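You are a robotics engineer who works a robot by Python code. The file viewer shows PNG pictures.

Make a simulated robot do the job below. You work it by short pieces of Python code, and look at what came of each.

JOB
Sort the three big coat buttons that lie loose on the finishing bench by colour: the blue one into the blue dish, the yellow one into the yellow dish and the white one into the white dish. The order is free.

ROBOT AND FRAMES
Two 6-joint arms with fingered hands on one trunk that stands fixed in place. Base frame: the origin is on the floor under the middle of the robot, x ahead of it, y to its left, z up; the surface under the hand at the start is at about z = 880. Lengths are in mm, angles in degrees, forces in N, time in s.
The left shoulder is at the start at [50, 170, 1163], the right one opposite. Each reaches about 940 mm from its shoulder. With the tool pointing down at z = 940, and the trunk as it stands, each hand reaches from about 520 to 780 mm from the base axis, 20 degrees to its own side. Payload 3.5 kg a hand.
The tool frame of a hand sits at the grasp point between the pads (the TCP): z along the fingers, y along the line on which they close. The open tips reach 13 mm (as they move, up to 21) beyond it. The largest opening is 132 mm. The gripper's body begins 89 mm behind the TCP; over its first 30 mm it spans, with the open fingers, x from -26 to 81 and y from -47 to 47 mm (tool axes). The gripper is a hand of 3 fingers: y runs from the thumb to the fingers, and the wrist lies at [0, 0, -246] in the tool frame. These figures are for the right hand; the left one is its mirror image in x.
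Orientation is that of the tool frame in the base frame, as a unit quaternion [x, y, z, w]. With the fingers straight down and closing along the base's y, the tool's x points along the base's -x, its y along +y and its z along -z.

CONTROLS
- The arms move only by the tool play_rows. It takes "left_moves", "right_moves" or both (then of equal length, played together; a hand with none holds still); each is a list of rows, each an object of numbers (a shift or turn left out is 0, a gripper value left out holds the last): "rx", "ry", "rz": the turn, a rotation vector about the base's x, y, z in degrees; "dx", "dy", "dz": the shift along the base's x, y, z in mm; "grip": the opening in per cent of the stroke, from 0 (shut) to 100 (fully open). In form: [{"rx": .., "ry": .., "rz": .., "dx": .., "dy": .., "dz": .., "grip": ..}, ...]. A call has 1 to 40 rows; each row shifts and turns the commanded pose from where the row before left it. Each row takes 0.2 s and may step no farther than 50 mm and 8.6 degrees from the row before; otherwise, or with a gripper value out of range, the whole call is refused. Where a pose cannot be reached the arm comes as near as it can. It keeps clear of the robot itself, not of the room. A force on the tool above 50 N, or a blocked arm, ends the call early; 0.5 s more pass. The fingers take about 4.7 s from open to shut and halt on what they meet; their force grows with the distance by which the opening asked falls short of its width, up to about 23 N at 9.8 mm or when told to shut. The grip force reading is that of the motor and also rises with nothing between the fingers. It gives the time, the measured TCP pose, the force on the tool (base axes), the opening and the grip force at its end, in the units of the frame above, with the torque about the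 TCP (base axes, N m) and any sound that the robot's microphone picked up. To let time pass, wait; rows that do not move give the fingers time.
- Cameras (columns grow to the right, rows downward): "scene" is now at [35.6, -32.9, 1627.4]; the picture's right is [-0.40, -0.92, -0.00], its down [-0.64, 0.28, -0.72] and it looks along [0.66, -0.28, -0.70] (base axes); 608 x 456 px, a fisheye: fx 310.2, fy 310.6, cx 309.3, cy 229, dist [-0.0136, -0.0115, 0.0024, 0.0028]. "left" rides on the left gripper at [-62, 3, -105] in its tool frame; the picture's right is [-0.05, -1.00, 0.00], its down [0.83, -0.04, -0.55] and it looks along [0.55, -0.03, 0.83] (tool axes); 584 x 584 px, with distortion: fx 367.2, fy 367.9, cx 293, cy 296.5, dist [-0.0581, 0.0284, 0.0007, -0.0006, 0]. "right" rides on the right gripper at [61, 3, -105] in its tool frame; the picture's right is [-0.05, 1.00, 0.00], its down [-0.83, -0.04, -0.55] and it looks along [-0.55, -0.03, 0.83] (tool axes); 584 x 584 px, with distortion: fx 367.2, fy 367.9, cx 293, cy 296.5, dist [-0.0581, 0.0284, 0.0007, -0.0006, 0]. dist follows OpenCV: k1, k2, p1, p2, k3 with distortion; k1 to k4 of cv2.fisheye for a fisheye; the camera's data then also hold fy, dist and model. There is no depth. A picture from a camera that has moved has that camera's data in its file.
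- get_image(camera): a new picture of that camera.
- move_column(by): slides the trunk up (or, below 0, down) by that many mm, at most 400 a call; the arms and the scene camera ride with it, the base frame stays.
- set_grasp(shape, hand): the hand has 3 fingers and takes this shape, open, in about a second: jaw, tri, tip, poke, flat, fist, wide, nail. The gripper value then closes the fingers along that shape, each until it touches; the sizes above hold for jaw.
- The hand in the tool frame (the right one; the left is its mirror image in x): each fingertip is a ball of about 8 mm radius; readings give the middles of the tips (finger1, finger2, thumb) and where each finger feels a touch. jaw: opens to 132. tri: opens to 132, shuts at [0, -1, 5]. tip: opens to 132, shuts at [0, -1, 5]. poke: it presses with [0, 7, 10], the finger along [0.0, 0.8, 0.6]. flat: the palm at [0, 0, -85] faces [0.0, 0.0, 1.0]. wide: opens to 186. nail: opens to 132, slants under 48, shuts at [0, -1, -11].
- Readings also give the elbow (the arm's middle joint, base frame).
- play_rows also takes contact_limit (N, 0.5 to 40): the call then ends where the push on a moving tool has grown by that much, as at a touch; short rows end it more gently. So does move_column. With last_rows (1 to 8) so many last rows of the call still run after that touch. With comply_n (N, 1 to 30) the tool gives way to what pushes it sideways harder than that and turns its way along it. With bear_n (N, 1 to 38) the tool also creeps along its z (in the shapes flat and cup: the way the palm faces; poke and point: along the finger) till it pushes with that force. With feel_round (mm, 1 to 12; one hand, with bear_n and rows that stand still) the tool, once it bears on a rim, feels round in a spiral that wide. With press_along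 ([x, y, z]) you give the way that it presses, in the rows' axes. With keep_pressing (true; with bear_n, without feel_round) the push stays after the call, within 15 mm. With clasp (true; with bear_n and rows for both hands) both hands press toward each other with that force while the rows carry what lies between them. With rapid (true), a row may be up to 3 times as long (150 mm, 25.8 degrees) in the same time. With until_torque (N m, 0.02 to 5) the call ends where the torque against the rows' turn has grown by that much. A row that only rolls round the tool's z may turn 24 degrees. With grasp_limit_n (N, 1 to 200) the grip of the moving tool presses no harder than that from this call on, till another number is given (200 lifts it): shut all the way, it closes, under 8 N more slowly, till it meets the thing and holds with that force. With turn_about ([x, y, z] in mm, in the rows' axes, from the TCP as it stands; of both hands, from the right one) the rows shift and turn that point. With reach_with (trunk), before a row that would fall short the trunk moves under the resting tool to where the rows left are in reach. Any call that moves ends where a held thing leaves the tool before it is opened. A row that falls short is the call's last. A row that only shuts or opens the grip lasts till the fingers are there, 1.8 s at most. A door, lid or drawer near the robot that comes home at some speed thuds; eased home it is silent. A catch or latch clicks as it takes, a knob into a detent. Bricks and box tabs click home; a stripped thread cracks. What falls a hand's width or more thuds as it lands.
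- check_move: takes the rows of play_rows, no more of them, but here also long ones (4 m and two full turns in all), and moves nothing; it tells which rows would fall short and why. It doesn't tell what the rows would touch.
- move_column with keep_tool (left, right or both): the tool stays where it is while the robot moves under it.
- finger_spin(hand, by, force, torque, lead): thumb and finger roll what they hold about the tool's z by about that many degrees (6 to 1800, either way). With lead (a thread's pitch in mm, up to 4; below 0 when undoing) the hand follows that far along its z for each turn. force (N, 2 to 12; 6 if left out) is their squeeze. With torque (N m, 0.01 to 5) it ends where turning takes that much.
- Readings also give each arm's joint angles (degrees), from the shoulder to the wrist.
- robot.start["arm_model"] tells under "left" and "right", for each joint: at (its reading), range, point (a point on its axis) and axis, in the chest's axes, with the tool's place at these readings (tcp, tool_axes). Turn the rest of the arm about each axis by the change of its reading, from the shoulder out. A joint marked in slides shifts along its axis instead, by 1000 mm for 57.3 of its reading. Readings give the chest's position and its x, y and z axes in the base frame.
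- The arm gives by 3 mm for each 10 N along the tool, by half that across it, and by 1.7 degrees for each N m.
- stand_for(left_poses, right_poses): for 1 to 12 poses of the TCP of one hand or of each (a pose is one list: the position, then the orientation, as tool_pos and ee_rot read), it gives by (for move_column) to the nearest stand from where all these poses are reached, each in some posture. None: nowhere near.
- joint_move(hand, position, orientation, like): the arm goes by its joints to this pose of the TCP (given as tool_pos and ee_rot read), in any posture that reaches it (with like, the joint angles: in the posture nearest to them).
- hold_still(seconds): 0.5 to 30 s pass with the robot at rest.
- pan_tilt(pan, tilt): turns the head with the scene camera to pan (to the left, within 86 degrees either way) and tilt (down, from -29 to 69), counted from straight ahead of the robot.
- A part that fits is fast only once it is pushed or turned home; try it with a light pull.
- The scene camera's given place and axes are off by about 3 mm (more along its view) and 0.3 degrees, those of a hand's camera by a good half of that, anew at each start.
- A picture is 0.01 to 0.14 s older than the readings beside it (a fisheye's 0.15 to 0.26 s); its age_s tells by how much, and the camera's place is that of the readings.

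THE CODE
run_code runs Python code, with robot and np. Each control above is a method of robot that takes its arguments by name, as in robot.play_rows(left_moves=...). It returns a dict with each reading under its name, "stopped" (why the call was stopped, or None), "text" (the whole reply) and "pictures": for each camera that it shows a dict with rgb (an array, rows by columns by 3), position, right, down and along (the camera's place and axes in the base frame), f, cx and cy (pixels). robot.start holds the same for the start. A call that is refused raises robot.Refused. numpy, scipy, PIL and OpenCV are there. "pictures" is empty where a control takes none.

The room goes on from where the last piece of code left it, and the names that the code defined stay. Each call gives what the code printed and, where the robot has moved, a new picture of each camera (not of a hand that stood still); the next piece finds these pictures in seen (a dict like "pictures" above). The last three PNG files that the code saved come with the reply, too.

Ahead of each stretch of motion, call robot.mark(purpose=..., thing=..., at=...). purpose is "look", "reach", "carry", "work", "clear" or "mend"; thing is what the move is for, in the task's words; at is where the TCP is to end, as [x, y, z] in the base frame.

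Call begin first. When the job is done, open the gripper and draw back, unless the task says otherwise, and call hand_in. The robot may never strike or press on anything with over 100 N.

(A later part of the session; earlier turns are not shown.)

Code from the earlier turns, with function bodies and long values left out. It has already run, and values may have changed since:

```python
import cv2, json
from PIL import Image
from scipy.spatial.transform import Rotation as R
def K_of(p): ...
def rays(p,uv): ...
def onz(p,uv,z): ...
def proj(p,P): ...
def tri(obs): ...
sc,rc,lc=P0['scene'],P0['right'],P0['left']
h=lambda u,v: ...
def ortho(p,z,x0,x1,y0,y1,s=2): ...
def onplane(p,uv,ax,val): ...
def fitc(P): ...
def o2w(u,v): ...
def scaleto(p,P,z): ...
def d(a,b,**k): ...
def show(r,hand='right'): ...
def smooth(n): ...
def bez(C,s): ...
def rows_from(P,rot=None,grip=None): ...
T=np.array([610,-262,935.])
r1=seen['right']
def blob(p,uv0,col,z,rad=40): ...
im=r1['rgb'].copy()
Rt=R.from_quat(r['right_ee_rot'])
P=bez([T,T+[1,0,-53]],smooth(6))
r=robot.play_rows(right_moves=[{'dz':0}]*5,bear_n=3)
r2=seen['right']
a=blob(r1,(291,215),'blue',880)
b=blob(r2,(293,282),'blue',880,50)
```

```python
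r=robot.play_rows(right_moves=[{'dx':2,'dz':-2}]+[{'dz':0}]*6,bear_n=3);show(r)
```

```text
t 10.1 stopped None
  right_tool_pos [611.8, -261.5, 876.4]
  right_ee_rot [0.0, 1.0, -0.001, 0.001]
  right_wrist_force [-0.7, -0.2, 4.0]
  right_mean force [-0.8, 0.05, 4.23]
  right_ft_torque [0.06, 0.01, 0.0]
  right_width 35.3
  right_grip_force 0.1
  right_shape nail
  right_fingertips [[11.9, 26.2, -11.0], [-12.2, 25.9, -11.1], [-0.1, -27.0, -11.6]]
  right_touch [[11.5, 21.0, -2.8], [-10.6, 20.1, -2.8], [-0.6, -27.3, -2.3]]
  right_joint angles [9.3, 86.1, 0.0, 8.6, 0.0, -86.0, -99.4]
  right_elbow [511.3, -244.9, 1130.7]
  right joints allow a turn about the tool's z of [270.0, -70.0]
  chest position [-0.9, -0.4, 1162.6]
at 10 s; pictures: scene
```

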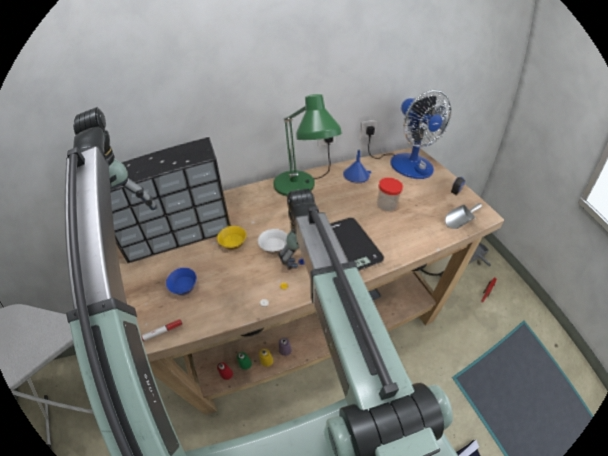

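```python
r=robot.play_rows(right_moves=[{'grip':0},{'dz':0},{'dz':0}],bear_n=3,grasp_limit_n=5);show(r)
def zoom(name='z.png'):
    g=robot.get_image(camera='right')['pictures']['right']
    Image.fromarray(g['rgb'][180:400,140:470]).resize((330*3,220*3),Image.BICUBIC).save(name);return g
g=zoom()
```

```text
t 11.9 stopped None
  right_tool_pos [612.3, -261.5, 876.0]
  right_ee_rot [0.0, 1.0, -0.001, 0.001]
  right_wrist_force [-0.7, -0.5, 2.6]
  right_mean force [-0.23, -0.1, 2.56]
  right_ft_torque [-0.01, -0.01, 0.03]
  right_width 16.4
  right_grip_force 5.0
  right_shape nail
  right_fingertips [[12.4, 15.0, -11.4], [-12.1, 14.4, -10.9], [-0.5, -19.2, -12.1]]
  right_touch [[7.8, 10.8, -3.5], [-7.6, 10.2, -4.1], [1.1, -12.7, -8.1]]
  right_joint angles [9.3, 86.1, 0.0, 8.6, 0.0, -86.0, -99.3]
  right_elbow [512.3, -243.7, 1131.1]
  right joints allow a turn about the tool's z of [270.0, -70.0]
  chest position [-0.9, -0.4, 1162.6]
at 12 s; pictures: scene, right, z.png
```

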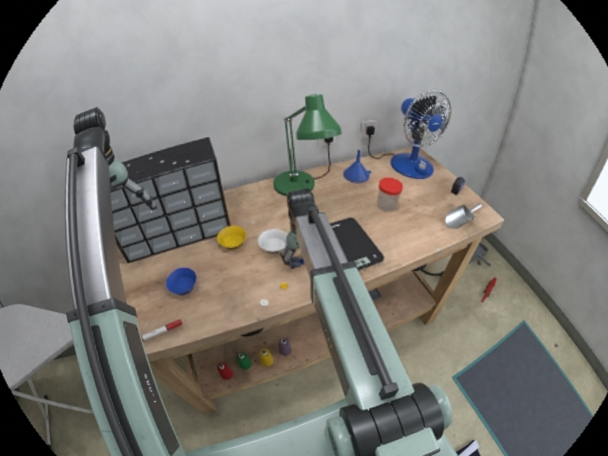

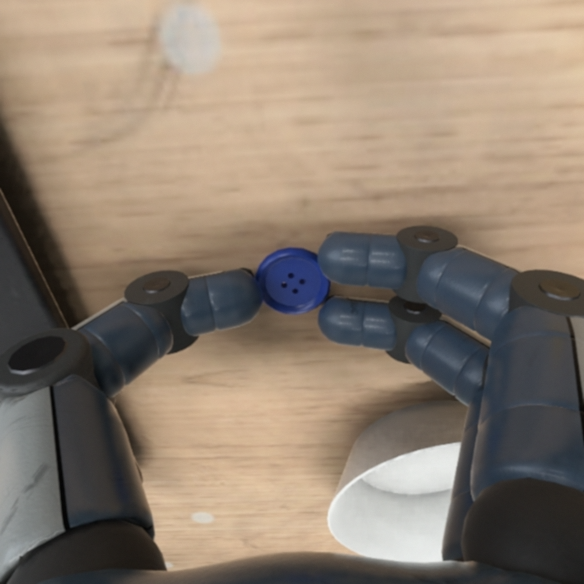

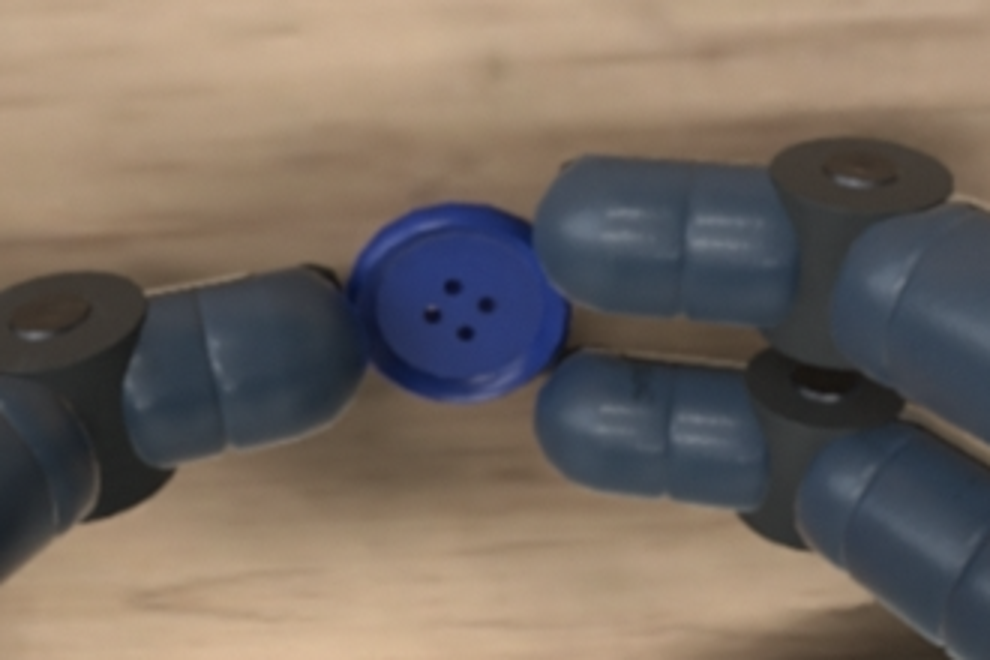

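```python
robot.mark(purpose='carry',thing='blue button into the blue dish',at=[663,113,895])
r=robot.play_rows(right_moves=[{'dz':8}]*5);show(r)
g=zoom()
```

```text
t 13.4 stopped None
  right_tool_pos [612.3, -261.7, 917.2]
  right_ee_rot [0.0, 1.0, -0.001, 0.0]
  right_wrist_force [-0.3, 0.5, 0.2]
  right_ft_torque [-0.03, -0.04, 0.01]
  right_width 15.7
  right_grip_force 5.7
  right_shape nail
  right_fingertips [[12.4, 15.0, -11.4], [-12.6, 13.7, -11.1], [-0.5, -19.2, -12.1]]
  right_touch [[6.9, 10.4, -3.1], [-6.7, 9.0, -2.9], [1.2, -12.7, -4.6]]
  right_joint angles [9.4, 90.1, 0.0, 8.5, 0.0, -90.0, -99.4]
  right_elbow [513.0, -244.6, 1165.7]
  right joints allow a turn about the tool's z of [270.0, -70.0]
  chest position [-0.6, -0.5, 1162.6]
at 13 s; pictures: scene, right, z.png
```

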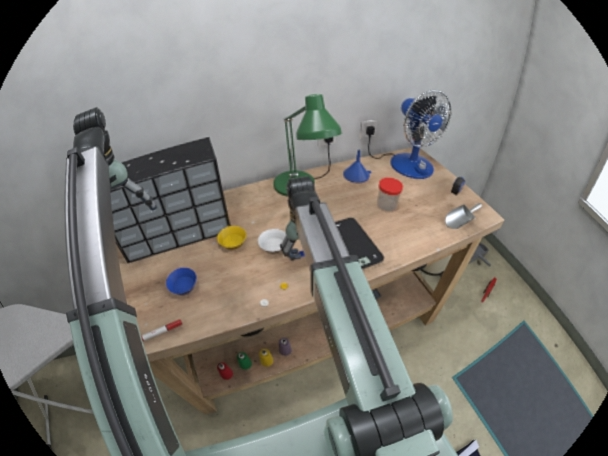

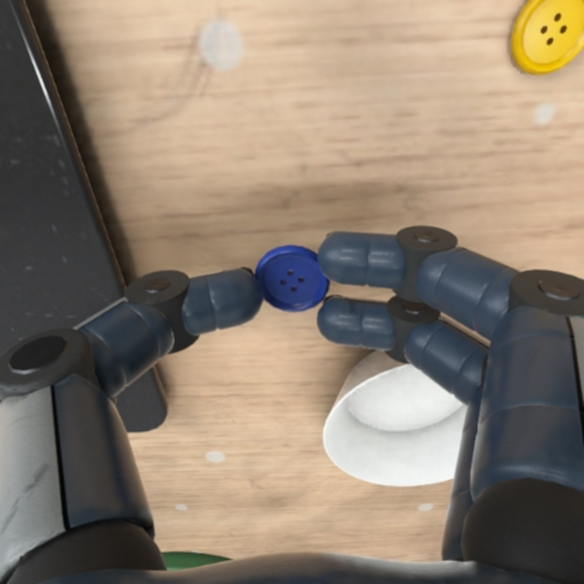

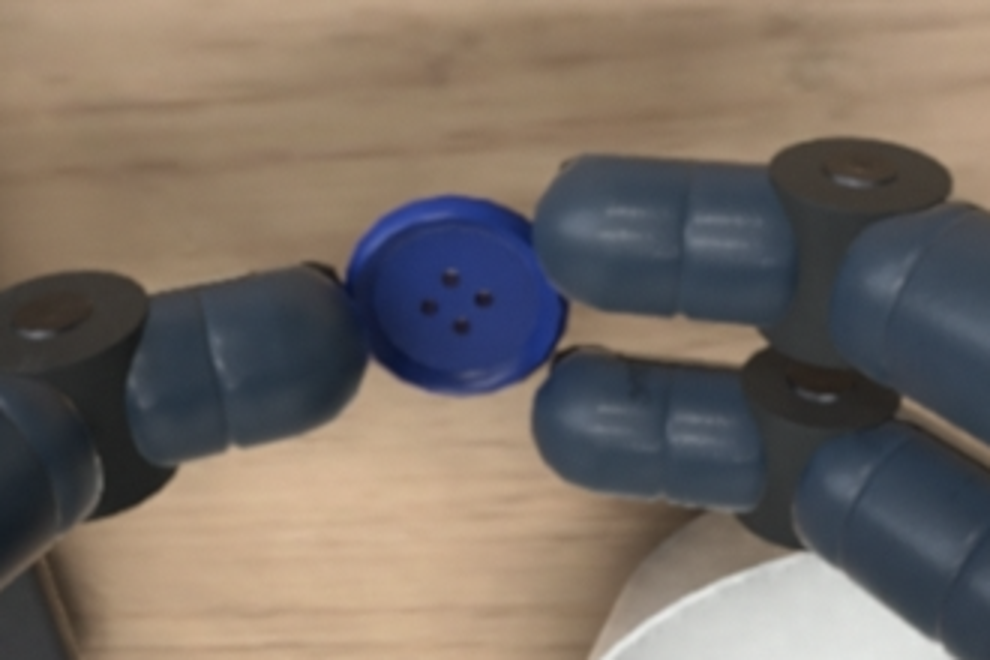

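```python
p=np.array(r['right_tool_pos'])
print('knuckles',onplane(g,[(425,237),(558,290)],0,p[0]-22)-p,onplane(g,[(157,286),(33,355)],0,p[0]-10.5)-p)
T=np.array([663,113,935.])
n=18
P=bez([p,[612,-220,955],[650,70,960],T],smooth(n))
sl=np.r_[smooth(11),np.ones(n-11)]
L=bez([[0,0,0],[-20,150,0]],sl)
rr,ll=rows_from(P),rows_from(L)
c=robot.check_move(right_moves=rr,left_moves=ll)['text'];print(c)
if c.startswith('every'):
    r=robot.play_rows(right_moves=rr,left_moves=ll);show(r);print(r['left_tool_pos'])
```

```text
knuckles [[-22.   34.9  17.3]
 [-22.   53.4  43.7]] [[-10.5 -37.6  16.7]
 [-10.5 -57.5  43.8]]
every row is in reach
left fingertips at the last pose, as now bent (base frame): [[660.0, 402.0, 1190.0], [636.0, 402.0, 1189.0], [649.0, 253.0, 1190.0]]
right fingertips at the last pose, as now bent (base frame): [[650.0, 127.0, 945.0], [674.0, 126.0, 945.0], [662.0, 93.0, 946.0]]
t 15.7 stopped stopped in row 10 (right hand): the held thing left the tool; the commanded pose is now the measured one
  right_tool_pos [632.8, -71.0, 946.5]
  right_ee_rot [0.0, 1.0, -0.002, 0.0]
  right_wrist_force [-0.3, 0.0, 0.1]
  right_ft_torque [0.0, 0.02, 0.04]
  right_width 1.4
  right_grip_force 0.0
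  right_shape nail
  right_fingertips [[12.1, 5.9, -10.1], [-12.3, 6.8, -10.7], [1.0, -11.3, -12.0]]
  right_joint angles [-9.7, 93.1, 0.0, 9.8, -0.2, -93.1, -80.3]
  right_elbow [532.2, -87.4, 1190.9]
  right joints allow a turn about the tool's z of [250.0, -90.0]
  chest position [-0.6, -0.1, 1162.6]
[650.8, 317.4, 1192.1]
at 16 s; pictures: scene, right, left
```

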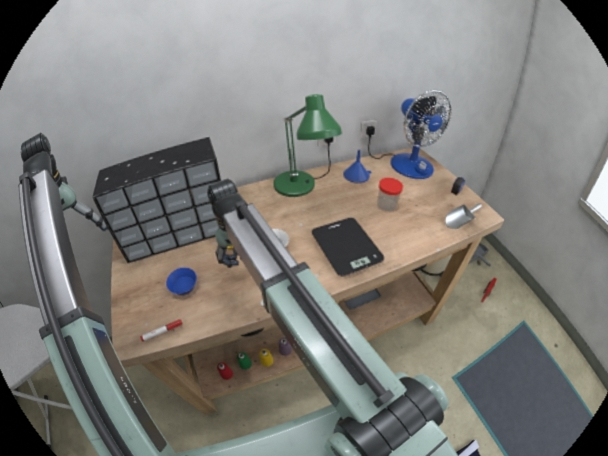

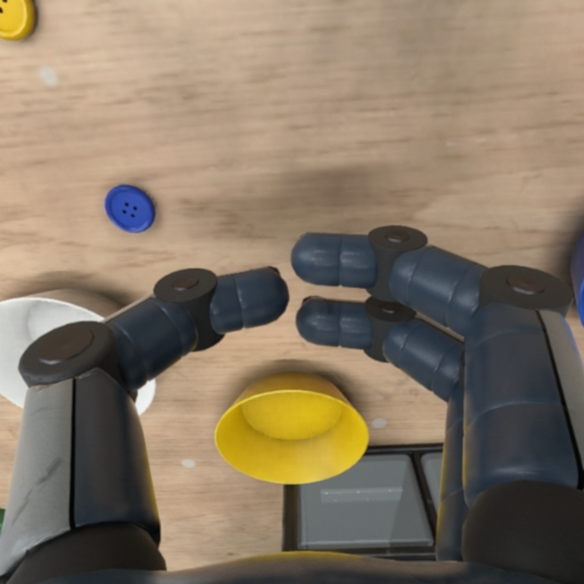

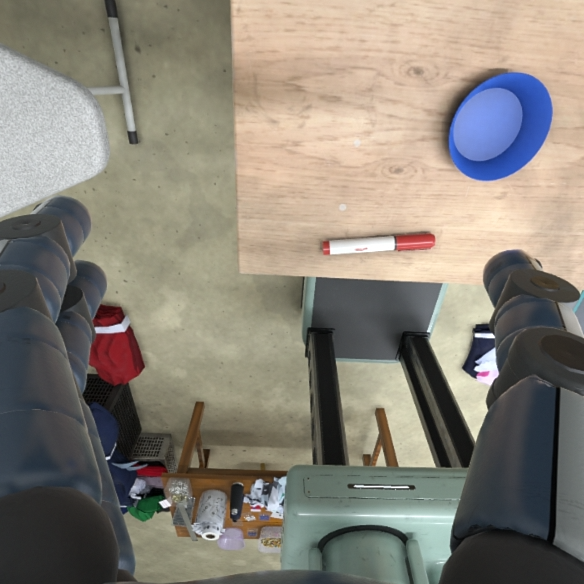

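```python
r3=seen['right'];g_lift=g
print('blue now',blob(r3,(130,208),'blue',881,45))
from scipy.optimize import least_squares
def edge_pts(p,uv0,col,rad=55,thr=None):
    im=p['rgb'].astype(np.float32);Rr,G,B=im[...,0],im[...,1],im[...,2];s=Rr+G+B+1
    f={'blue':(B-G)/s,'yellow':(G-B)/s}[col]
    f=cv2.GaussianBlur(f,(0,0),0.7)
    u,v=int(uv0[0]),int(uv0[1]);v0,u0=v-rad,u-rad
    w=f[v0:v+rad,u0:u+rad]
    ins=np.median(f[v-15:v+16,u-15:u+16]);out=np.median(np.r_[w[0],w[-1]])
    W=cv2.resize(w,None,fx=4,fy=4,interpolation=cv2.INTER_CUBIC)
    cs,_=cv2.findContours((W>(thr or (0.6*ins+0.4*out))).astype(np.uint8),cv2.RETR_EXTERNAL,cv2.CHAIN_APPROX_NONE)
    c=max(cs,key=cv2.contourArea)
    return (c.reshape(-1,2)+.5)/4-.5+[u0,v0]
ims=[]
for q in (r2,g_lift):
    c=edge_pts(q,(292,280),'blue');print(cv2.fitEllipse(c.astype(np.float32)))
    im=np.clip(255*(q['rgb'][225:345,225:365]/255.)**0.6,0,255).astype(np.uint8)
    im=cv2.resize(im,None,fx=6,fy=6,interpolation=cv2.INTER_CUBIC)
    for u,v in c[::12]: cv2.circle(im,(int((u-225+.5)*6),int((v-225+.5)*6)),1,(255,0,0),-1)
    ims.append(im)
Image.fromarray(np.hstack(ims)).save('z.png')
Image.fromarray(np.hstack([cv2.resize(r1['rgb'][0:90,470:560],(720,720),interpolation=cv2.INTER_CUBIC),cv2.resize(r3['rgb'][170:250,90:170],(720,720),interpolation=cv2.INTER_CUBIC)])).save('z2.png')
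Image.fromarray(np.hstack([cv2.resize(rc['rgb'][240:320,40:130],(810,720),interpolation=cv2.INTER_CUBIC),cv2.resize(r3['rgb'][225:355,230:360],(720,720),interpolation=cv2.INTER_CUBIC)])).save('z3.png')
```

```text
blue now (array([ 629.7, -151.7]), np.float64(23.87237051389081), array([129.6, 209. ]))
((293.0825500488281, 281.8296203613281), (63.60005569458008, 73.24974060058594), 90.3315658569336)
((290.74664306640625, 277.9263916015625), (64.27131652832031, 73.81871032714844), 103.76764678955078)
at 16 s; pictures: z.png, z2.png, z3.png
```

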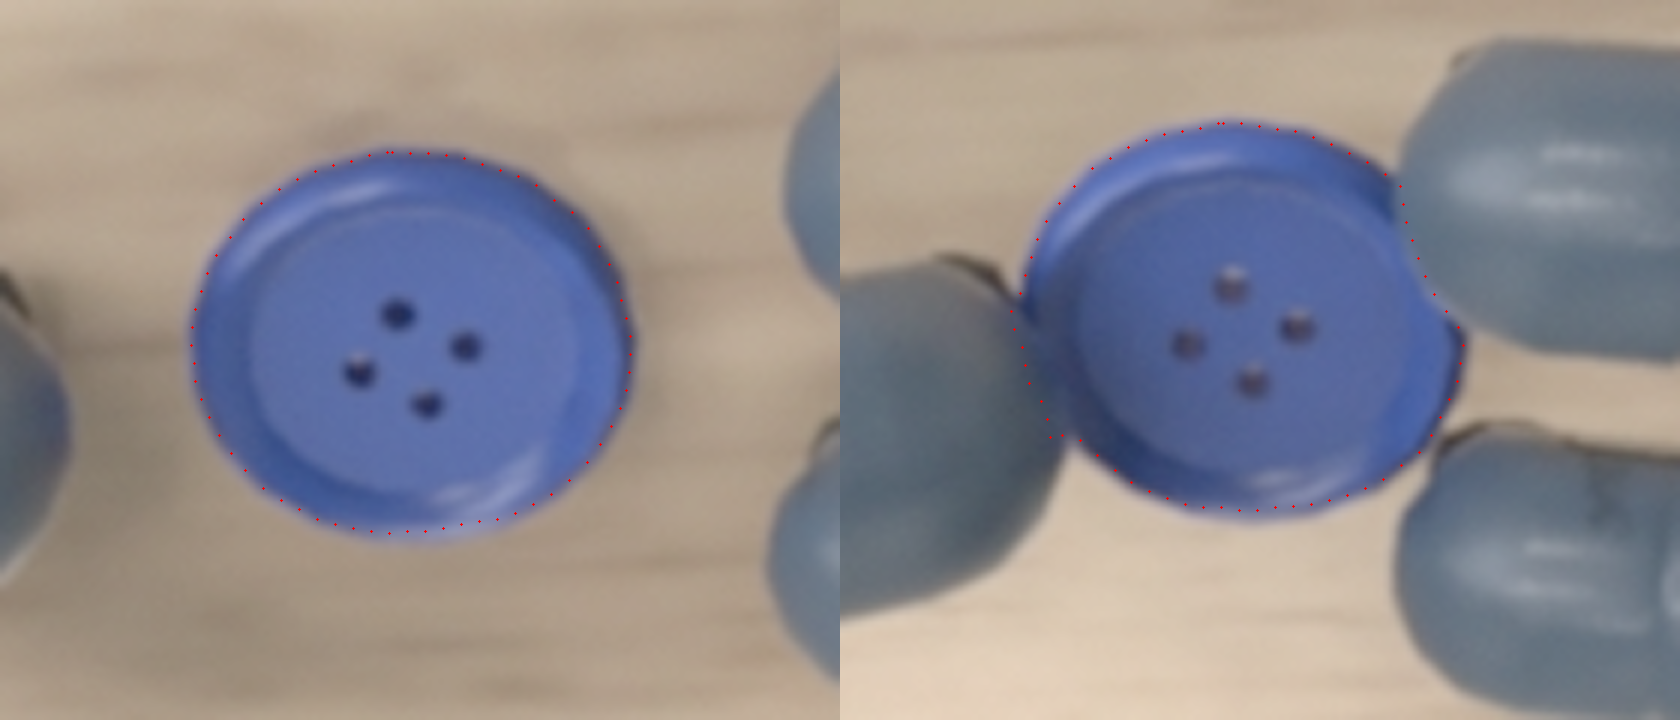

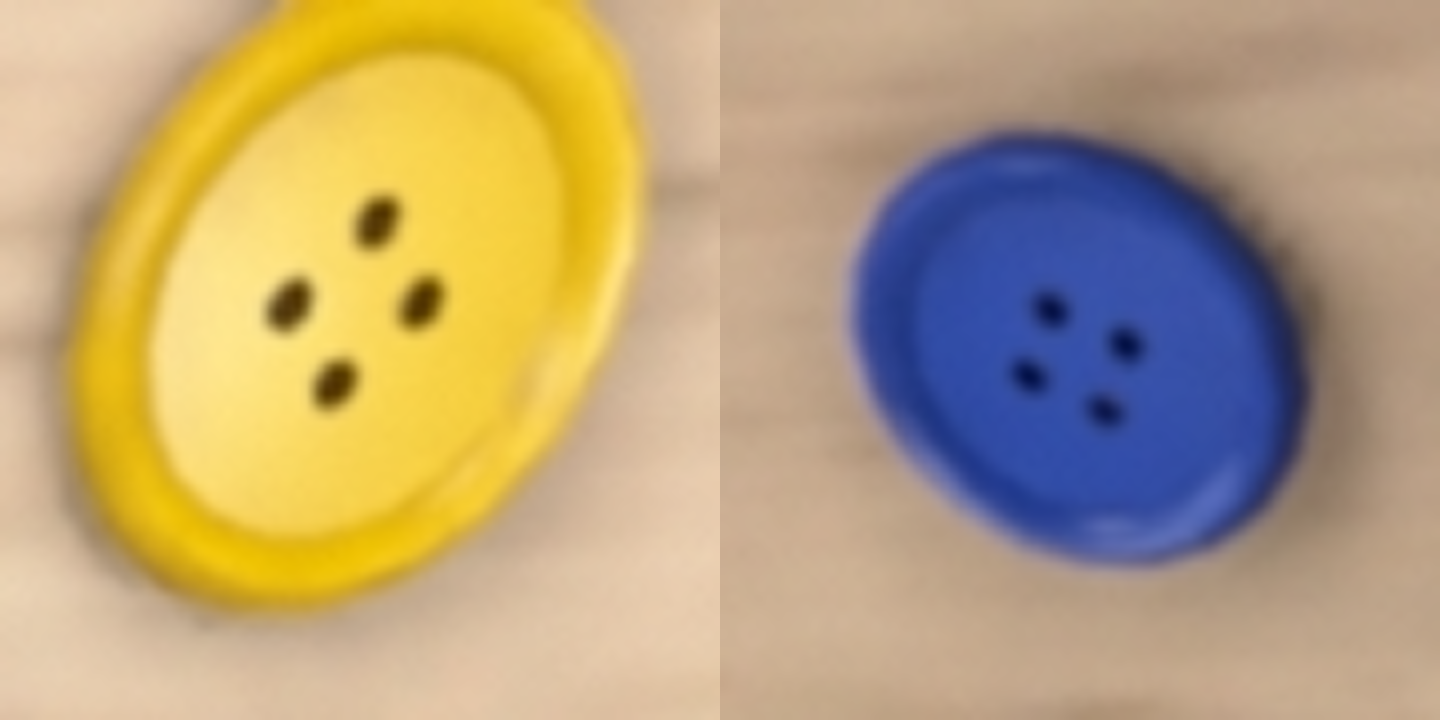

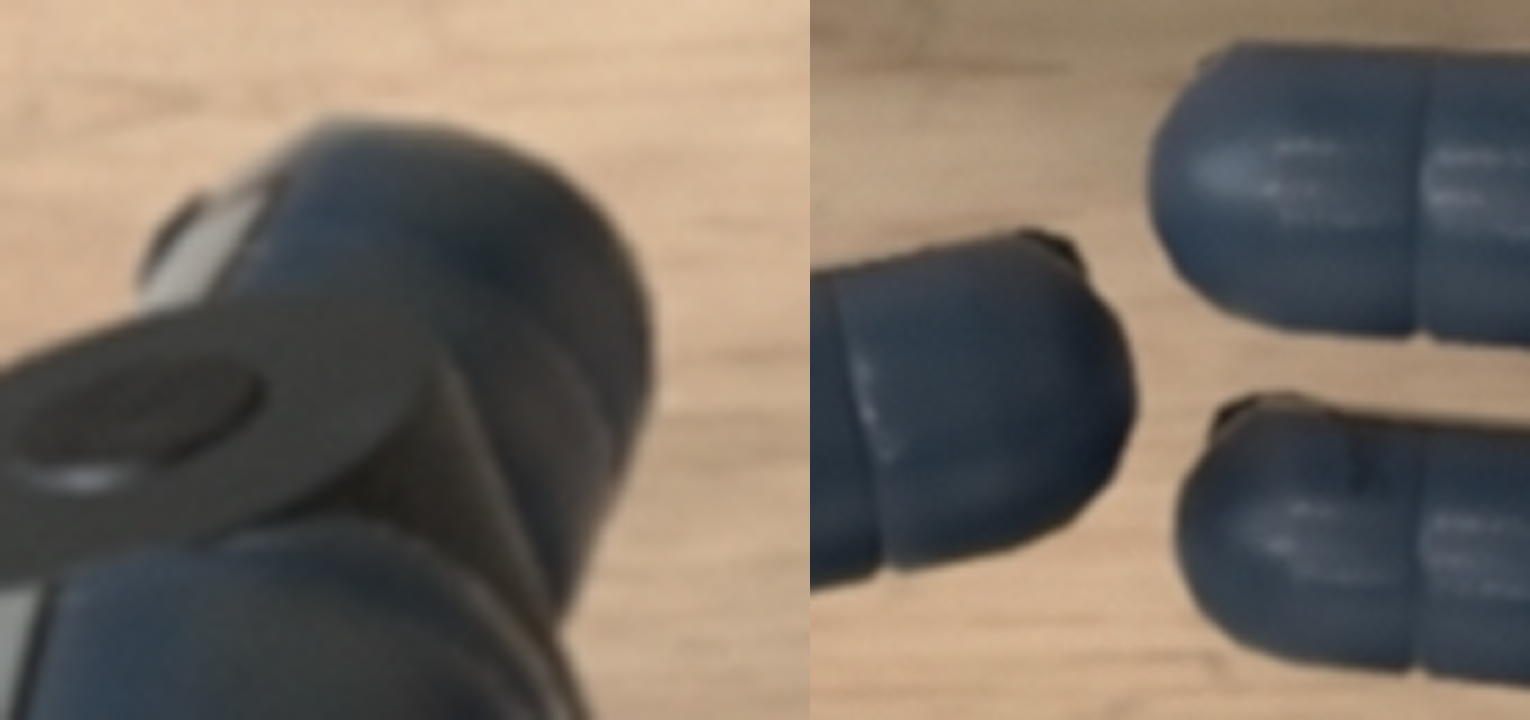

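```python
robot.mark(purpose='mend',thing='blue button',at=[630,-152,876])
p=np.array(r['right_tool_pos'])
T=np.array([629.5,-152,886.])
P=bez([p,[631,-130,945],[629.5,-152,925],T],smooth(9))
r=robot.play_rows(right_moves=rows_from(P,grip=27));show(r)
g=zoom();r4=g
print(blob(g,(293,270),'blue',881.5,55))
```

```text
t 18.0 stopped None
  right_tool_pos [626.1, -152.4, 886.9]
  right_ee_rot [-0.001, 1.0, -0.001, 0.0]
  right_wrist_force [0.2, -0.1, -0.2]
  right_ft_torque [0.01, -0.02, 0.02]
  right_width 35.8
  right_grip_force 0.0
  right_shape nail
  right_fingertips [[12.7, 25.6, -10.4], [-11.6, 26.3, -11.1], [0.4, -26.9, -12.8]]
  right_joint angles [-1.7, 87.2, 0.0, 9.0, 0.0, -87.2, -88.3]
  right_elbow [526.1, -154.8, 1139.5]
  right joints allow a turn about the tool's z of [260.0, -80.0]
  chest position [-0.6, -0.2, 1162.6]
(array([ 629.7, -152. ]), np.float64(24.21185775428836), array([295.5, 272.9]))
at 18 s; pictures: scene, right, z.png
```

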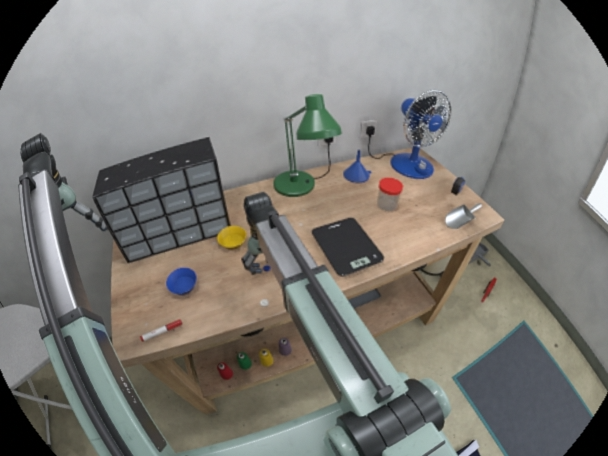

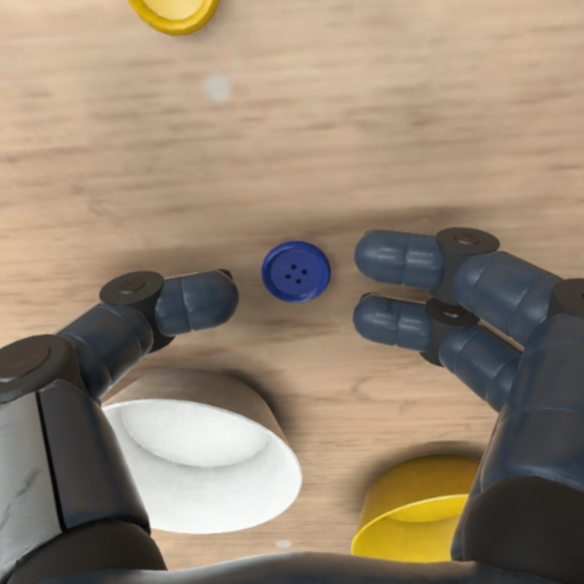

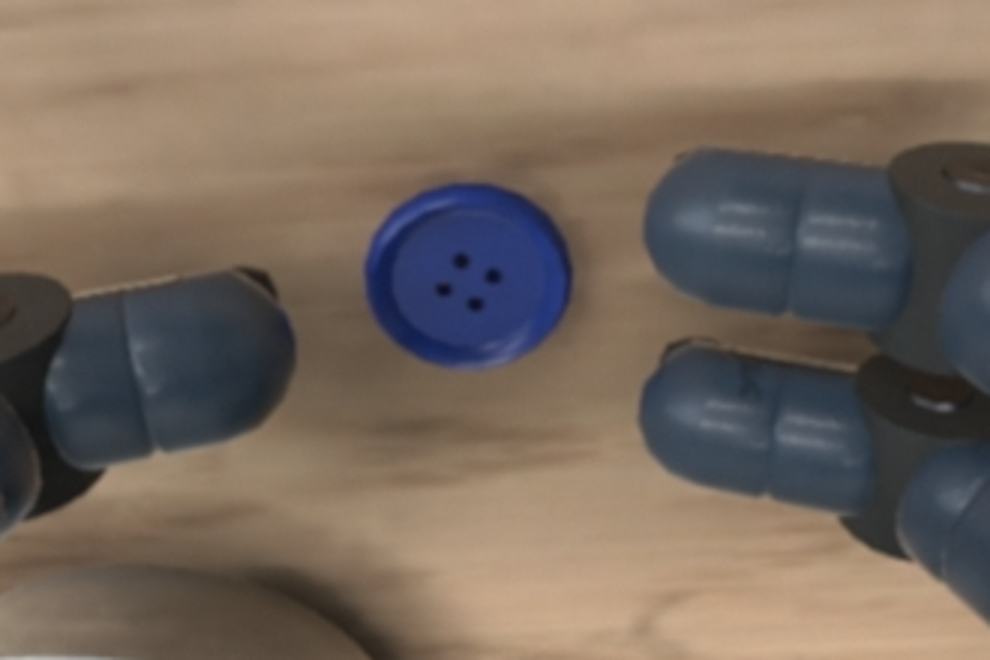

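```python
r=robot.play_rows(right_moves=[{'dx':3,'dy':0.4,'dz':-4},{'dx':1,'dz':-4}]+[{'dz':0}]*6,bear_n=4);show(r)
g5=zoom('z1.png');print(cv2.fitEllipse(edge_pts(g5,(292,280),'blue').astype(np.float32)),blob(g5,(293,280),'blue',881.5,55))
if r['right_wrist_force'][2]>2:
    r=robot.play_rows(right_moves=[{'grip':0},{'dz':0},{'dz':0}],bear_n=4,grasp_limit_n=5);show(r)
    g6=zoom('z2.png');print(cv2.fitEllipse(edge_pts(g6,(292,280),'blue').astype(np.float32)))
```

```text
t 20.3 stopped None
  right_tool_pos [630.6, -151.5, 877.0]
  right_ee_rot [-0.001, 1.0, 0.0, 0.001]
  right_wrist_force [-1.1, 0.0, 3.9]
  right_mean force [-0.31, 0.31, 3.76]
  right_ft_torque [0.05, -0.02, 0.03]
  right_width 35.7
  right_grip_force 0.0
  right_shape nail
  right_fingertips [[12.7, 25.6, -10.4], [-11.6, 26.3, -11.1], [0.4, -26.9, -12.8]]
  right_touch [[12.6, 22.2, -3.2], [-11.1, 21.3, -3.4], None]
  right_joint angles [-1.8, 86.2, 0.0, 9.2, 0.1, -86.1, -88.3]
  right_elbow [529.7, -156.3, 1132.4]
  right joints allow a turn about the tool's z of [260.0, -80.0]
  chest position [-0.9, -0.2, 1162.6]
((292.947509765625, 277.23675537109375), (65.31687927246094, 74.90614318847656), 89.46923065185547) (array([ 629. , -152.3]), np.float64(24.153336684291748), array([292.9, 279.3]))
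t 22.0 stopped None
  right_tool_pos [630.6, -152.0, 874.8]
  right_ee_rot [-0.001, 1.0, -0.001, 0.001]
  right_wrist_force [0.1, 1.1, 4.0]
  right_mean force [-0.22, -0.07, 4.05]
  right_ft_torque [0.0, 0.01, -0.03]
  right_width 16.7
  right_grip_force 4.8
  right_shape nail
  right_fingertips [[12.1, 16.4, -10.9], [-12.5, 14.6, -10.6], [-0.2, -18.1, -12.3]]
  right_touch [[9.2, 11.9, -4.0], [-7.7, 9.1, -3.6], [1.2, -13.1, -8.3]]
  right_joint angles [-1.7, 86.1, 0.0, 9.3, 0.0, -86.1, -88.3]
  right_elbow [530.7, -154.1, 1131.1]
  right joints allow a turn about the tool's z of [260.0, -80.0]
  chest position [-0.9, -0.1, 1162.6]
((292.8309326171875, 279.10113525390625), (66.33560943603516, 78.7449722290039), 104.24305725097656)
at 22 s; pictures: scene, right, z1.png, z2.png
```

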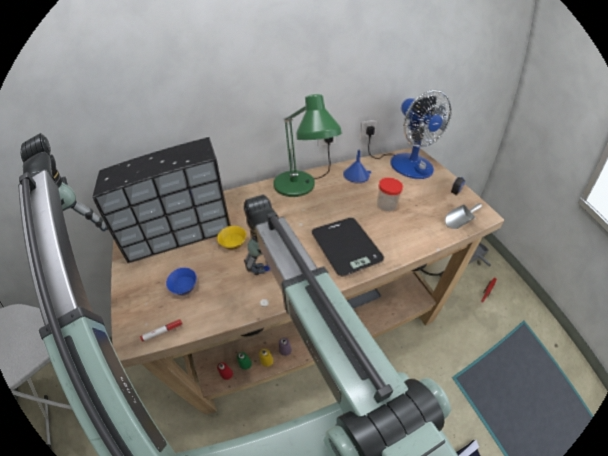

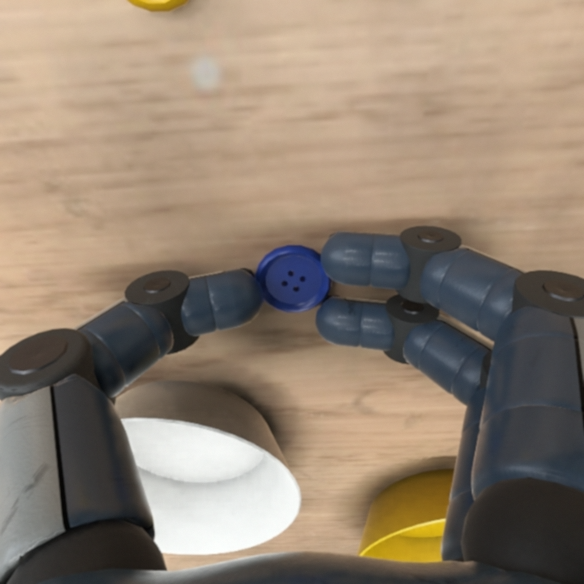

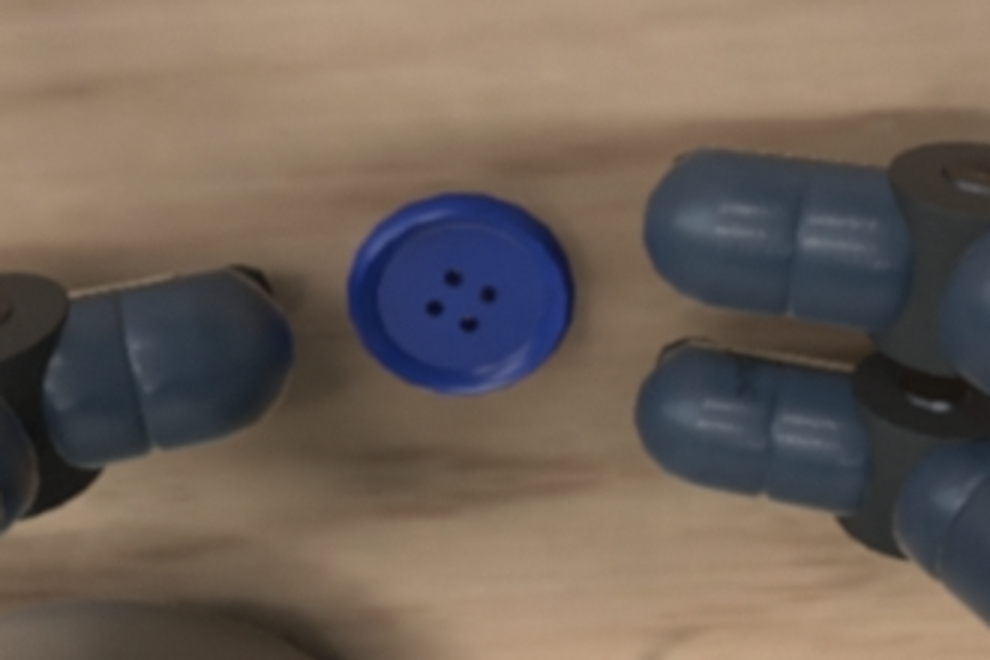

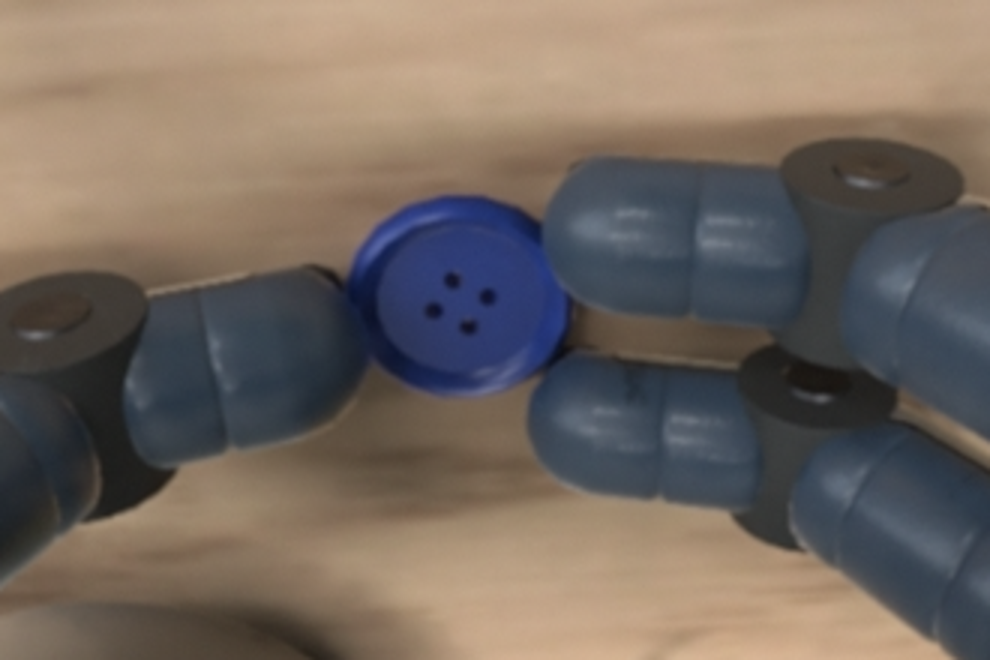

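```python
def outline(q):
    c=edge_pts(q,(292,280),'blue');m=c.mean(0)
    a=np.degrees(np.arctan2(-(c[:,1]-m[1]),c[:,0]-m[0]))
    k=((a>65)&(a<160))|((a<-20)&(a>-135))
    e=cv2.fitEllipse(c[k].astype(np.float32));return np.array([*e[0],*e[1],e[2]])
for q in (r2,g_lift,g5,g6): print(outline(q))
r=robot.play_rows(right_moves=[{'dz':8}]*2,grasp_limit_n=2.5);show(r)
g7=zoom();print(outline(g7))
```

```text
[293.2 281.8  63.4  74.8  88.1]
[292.1 277.6  64.3  75.4  98.3]
[293.1 277.1  65.2  76.2  86.7]
[296.  278.3  65.7  82.9  96.3]
t 23.0 stopped None
  right_tool_pos [631.8, -152.1, 891.7]
  right_ee_rot [-0.001, 1.0, -0.001, 0.0]
  right_wrist_force [0.2, -0.4, -0.7]
  right_ft_torque [-0.01, 0.0, -0.01]
  right_width 14.7
  right_grip_force 2.5
  right_shape nail
  right_fingertips [[11.9, 16.1, -10.7], [-12.2, 12.7, -11.1], [-0.2, -18.1, -12.3]]
  right_touch [[7.0, 11.6, -4.2], [-7.6, 7.6, -3.0], [2.0, -12.9, -3.0]]
  right_joint angles [-1.7, 87.6, 0.0, 9.2, 0.0, -87.5, -88.3]
  right_elbow [528.9, -154.1, 1143.2]
  right joints allow a turn about the tool's z of [260.0, -80.0]
  chest position [-0.6, -0.2, 1162.6]
[293.3 274.1  65.5  76.7  95.6]
at 23 s; pictures: scene, right, z.png
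```

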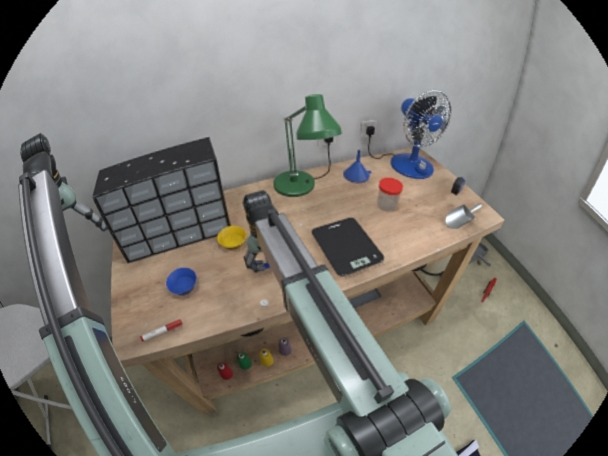

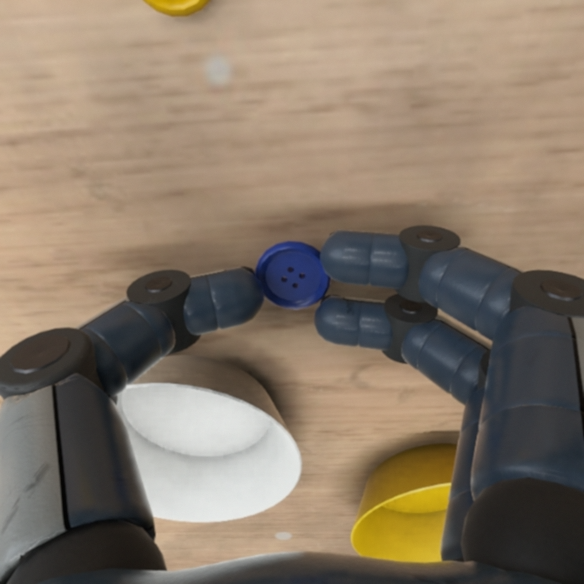

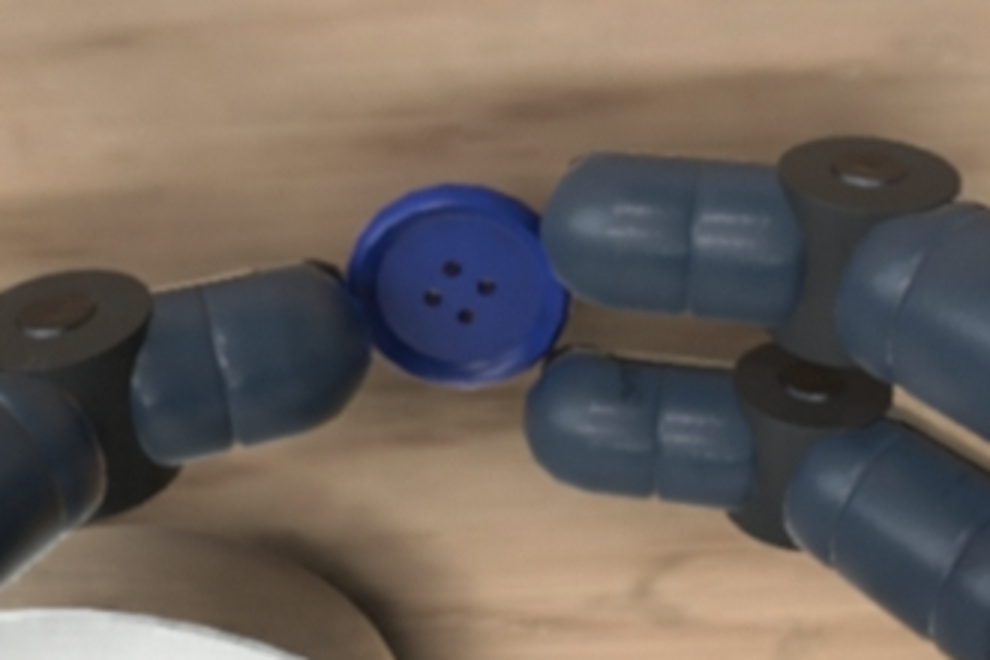

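```python
robot.mark(purpose='carry',thing='blue button into the blue dish',at=[663,113,885])
p=np.array(r['right_tool_pos'])
P=bez([p,[645,-30,897]],smooth(8))
r=robot.play_rows(right_moves=rows_from(P));show(r)
g8=zoom();print(outline(g8))
```

```text
t 25.3 stopped None
  right_tool_pos [643.7, -32.1, 897.4]
  right_ee_rot [-0.001, 1.0, -0.001, 0.0]
  right_wrist_force [-0.2, -0.7, -0.7]
  right_ft_torque [0.03, 0.01, -0.04]
  right_width 15.1
  right_grip_force 2.7
  right_shape nail
  right_fingertips [[11.9, 16.1, -10.7], [-12.2, 12.7, -11.1], [-0.2, -18.1, -12.3]]
  right_touch [[6.7, 10.5, -3.8], [-6.5, 8.0, -2.5], [2.3, -13.5, -4.6]]
  right_joint angles [-13.2, 88.3, 0.0, 10.9, 0.0, -88.2, -76.8]
  right_elbow [548.1, -58.9, 1146.2]
  right joints allow a turn about the tool's z of [240.0, -90.0]
  chest position [-0.2, 0.0, 1162.1]
[293.  274.2  65.2  76.9  93.9]
at 25 s; pictures: scene, right, z.png
```

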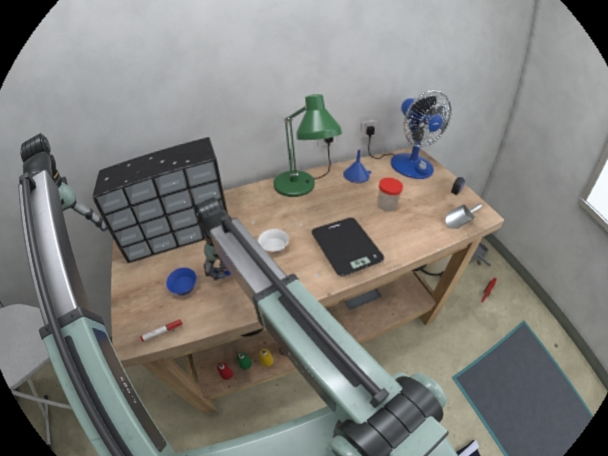

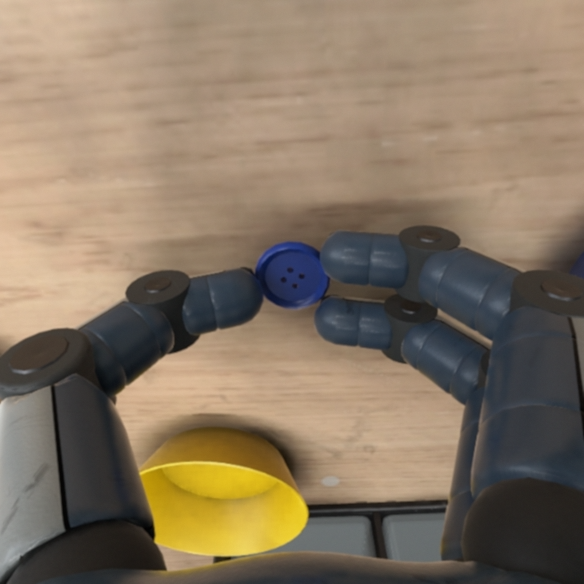

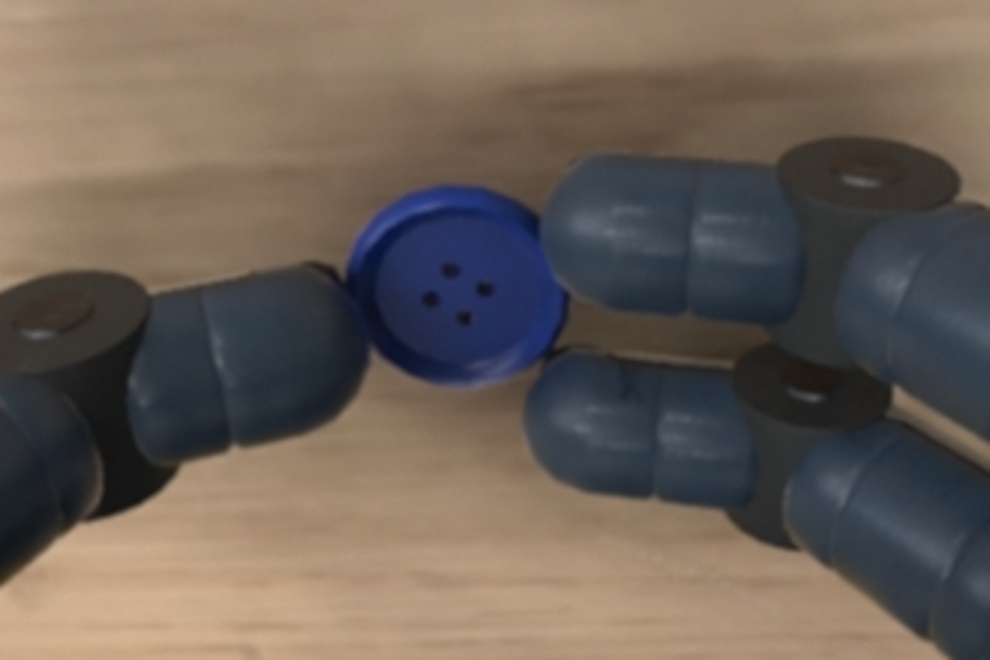

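```python
# rim fit of the yellow and white dish from the hand pictures so far
def rimfit(obs,x0):
    def res(x): return np.concatenate([np.linalg.norm(onz(p,uv,x[2])[:,:2]-x[:2],axis=1)-x[3] for p,uv in obs])
    s=least_squares(res,x0);return s.x,np.abs(s.fun).max()
print('yellow',rimfit([(r3,[(215,436),(240,470),(293,483),(345,469),(369,433),(292,390)]),(g8,[(308,516),(280,546),(222,555),(170,544),(215,461)])],[782,-82,910,49]))
print('white',rimfit([(r1,[(318,400),(340,440),(400,455),(460,440),(490,415)]),(r4,[(301,482),(280,519),(210,532),(150,512),(170,399),(260,430)]),(rc,[h(775,580),h(850,638),h(948,552),h(870,492)])],[708,-204,910,49]))
p=np.array([645,-30,897.])
T=np.array([663,113,925.])
P=bez([p,[648,-10,935],[658,70,936],T],smooth(10))
rr=rows_from(P)
c=robot.check_move(right_moves=rr)['text'];print(c,P)
if c.startswith('every'):
    r=robot.play_rows(right_moves=rr);show(r)
    g9=zoom();print(outline(g9))
```

```text
yellow (array([778. , -78.6, 909.7,  49. ]), np.float64(2.206553334197501))
white (array([ 712.9, -200.6,  906.5,   49.6]), np.float64(9.212701140172562))
every row is in reach
right fingertips at the last pose, as now bent (base frame): [[649.0, 129.0, 935.0], [673.0, 126.0, 936.0], [661.0, 94.0, 937.0]] [[645.  -30.  897. ]
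 [645.3 -28.2 900.1]
 [646.1 -21.9 907.7]
 [647.8  -9.6 916.7]
 [650.2   9.2 924.5]
 [653.2  32.9 929.4]
 [656.4  58.1 931.1]
 [659.2  80.9 930.2]
 [661.3  98.5 928. ]
 [662.6 109.3 925.9]
 [663.  113.  925. ]]
t 27.7 stopped None
  right_tool_pos [663.0, 113.6, 923.9]
  right_ee_rot [-0.001, 1.0, -0.001, 0.0]
  right_wrist_force [-1.7, -0.2, -0.2]
  right_ft_torque [0.02, -0.01, 0.04]
  right_width 15.1
  right_grip_force 2.3
  right_shape nail
  right_fingertips [[11.9, 16.1, -10.7], [-12.2, 12.7, -11.1], [-0.2, -18.1, -12.3]]
  right_touch [[7.4, 10.2, -3.6], [-7.2, 8.8, -3.2], [2.3, -12.4, -4.7]]
  right_joint angles [-24.8, 90.7, 0.0, 14.5, -0.1, -90.7, -65.2]
  right_elbow [568.6, 72.2, 1170.8]
  right joints allow a turn about the tool's z of [230.0, -100.0]
  chest position [-0.2, 0.2, 1162.1]
[290.8 285.1  77.6 113.5  36.3]
at 28 s; pictures: scene, right, z.png
```

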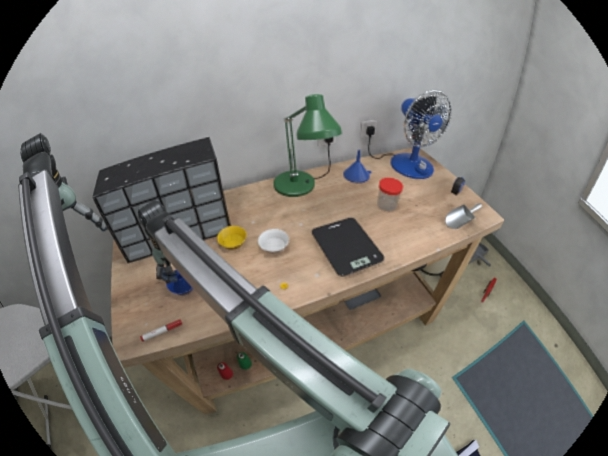

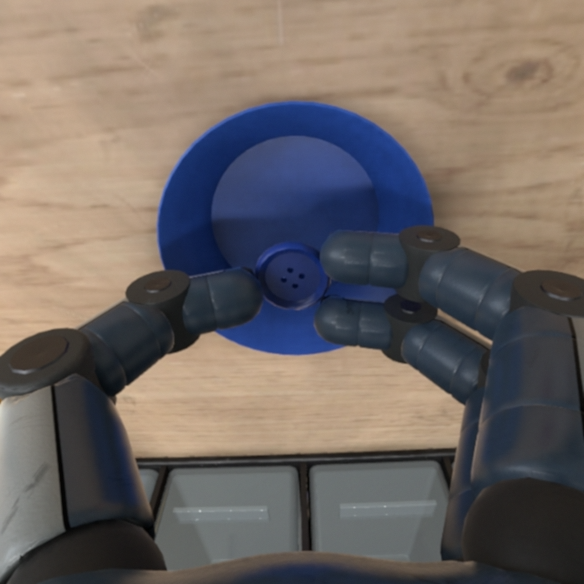

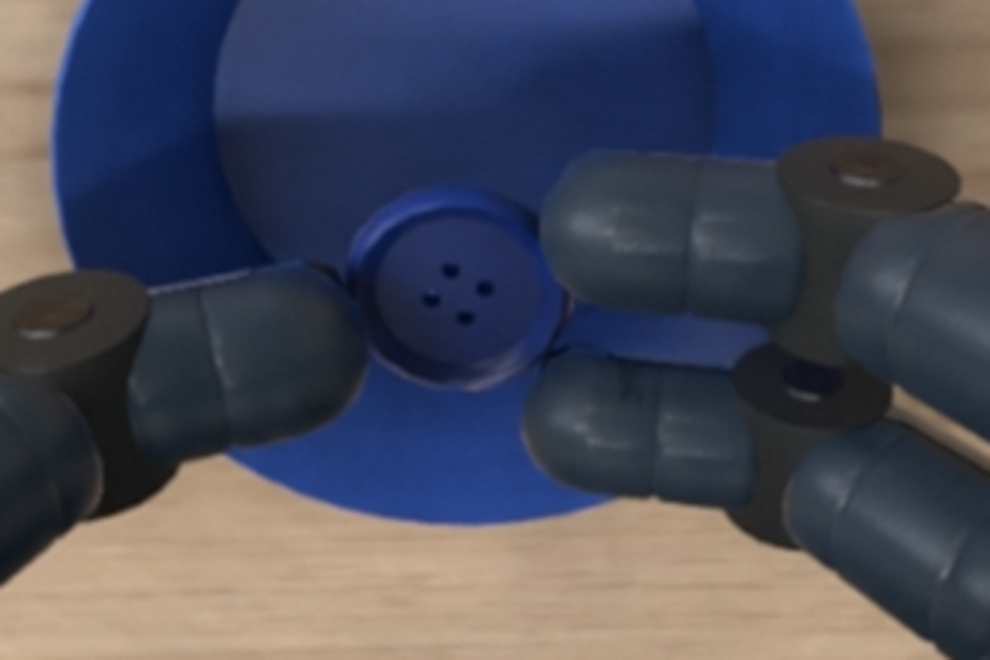

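```python
uv=[(158,228),(180,160),(230,117),(298,101),(365,118),(415,165),(434,222),(295,355),(240,344)]
for z in (905,908,910,912): print(z,fitc(onz(g9,uv,z)))
print(rimfit([(g9,uv),(lc,[h(618,280),h(725,166),h(818,262),h(710,377)])],[663,112,910,49]))
for z in (881,884): print(fitc(onz(g9,[(211,215),(295,135),(379,210),(235,160),(355,158)],z)))
```

```text
905 (array([662.8, 113.7]), np.float64(51.02920131514347))
908 (array([661.3, 113.7]), np.float64(49.784586648918875))
910 (array([660.3, 113.8]), np.float64(48.95484353810475))
912 (array([659.3, 113.8]), np.float64(48.12510042728915))
(array([662.5, 112.7, 905.8,  50.5]), np.float64(2.2567265711781133))
(array([661.2, 113.6]), np.float64(35.68976204228707))
(array([660. , 113.6]), np.float64(34.96139955161789))
at 28 s; pictures: none, as the robot has not moved
```

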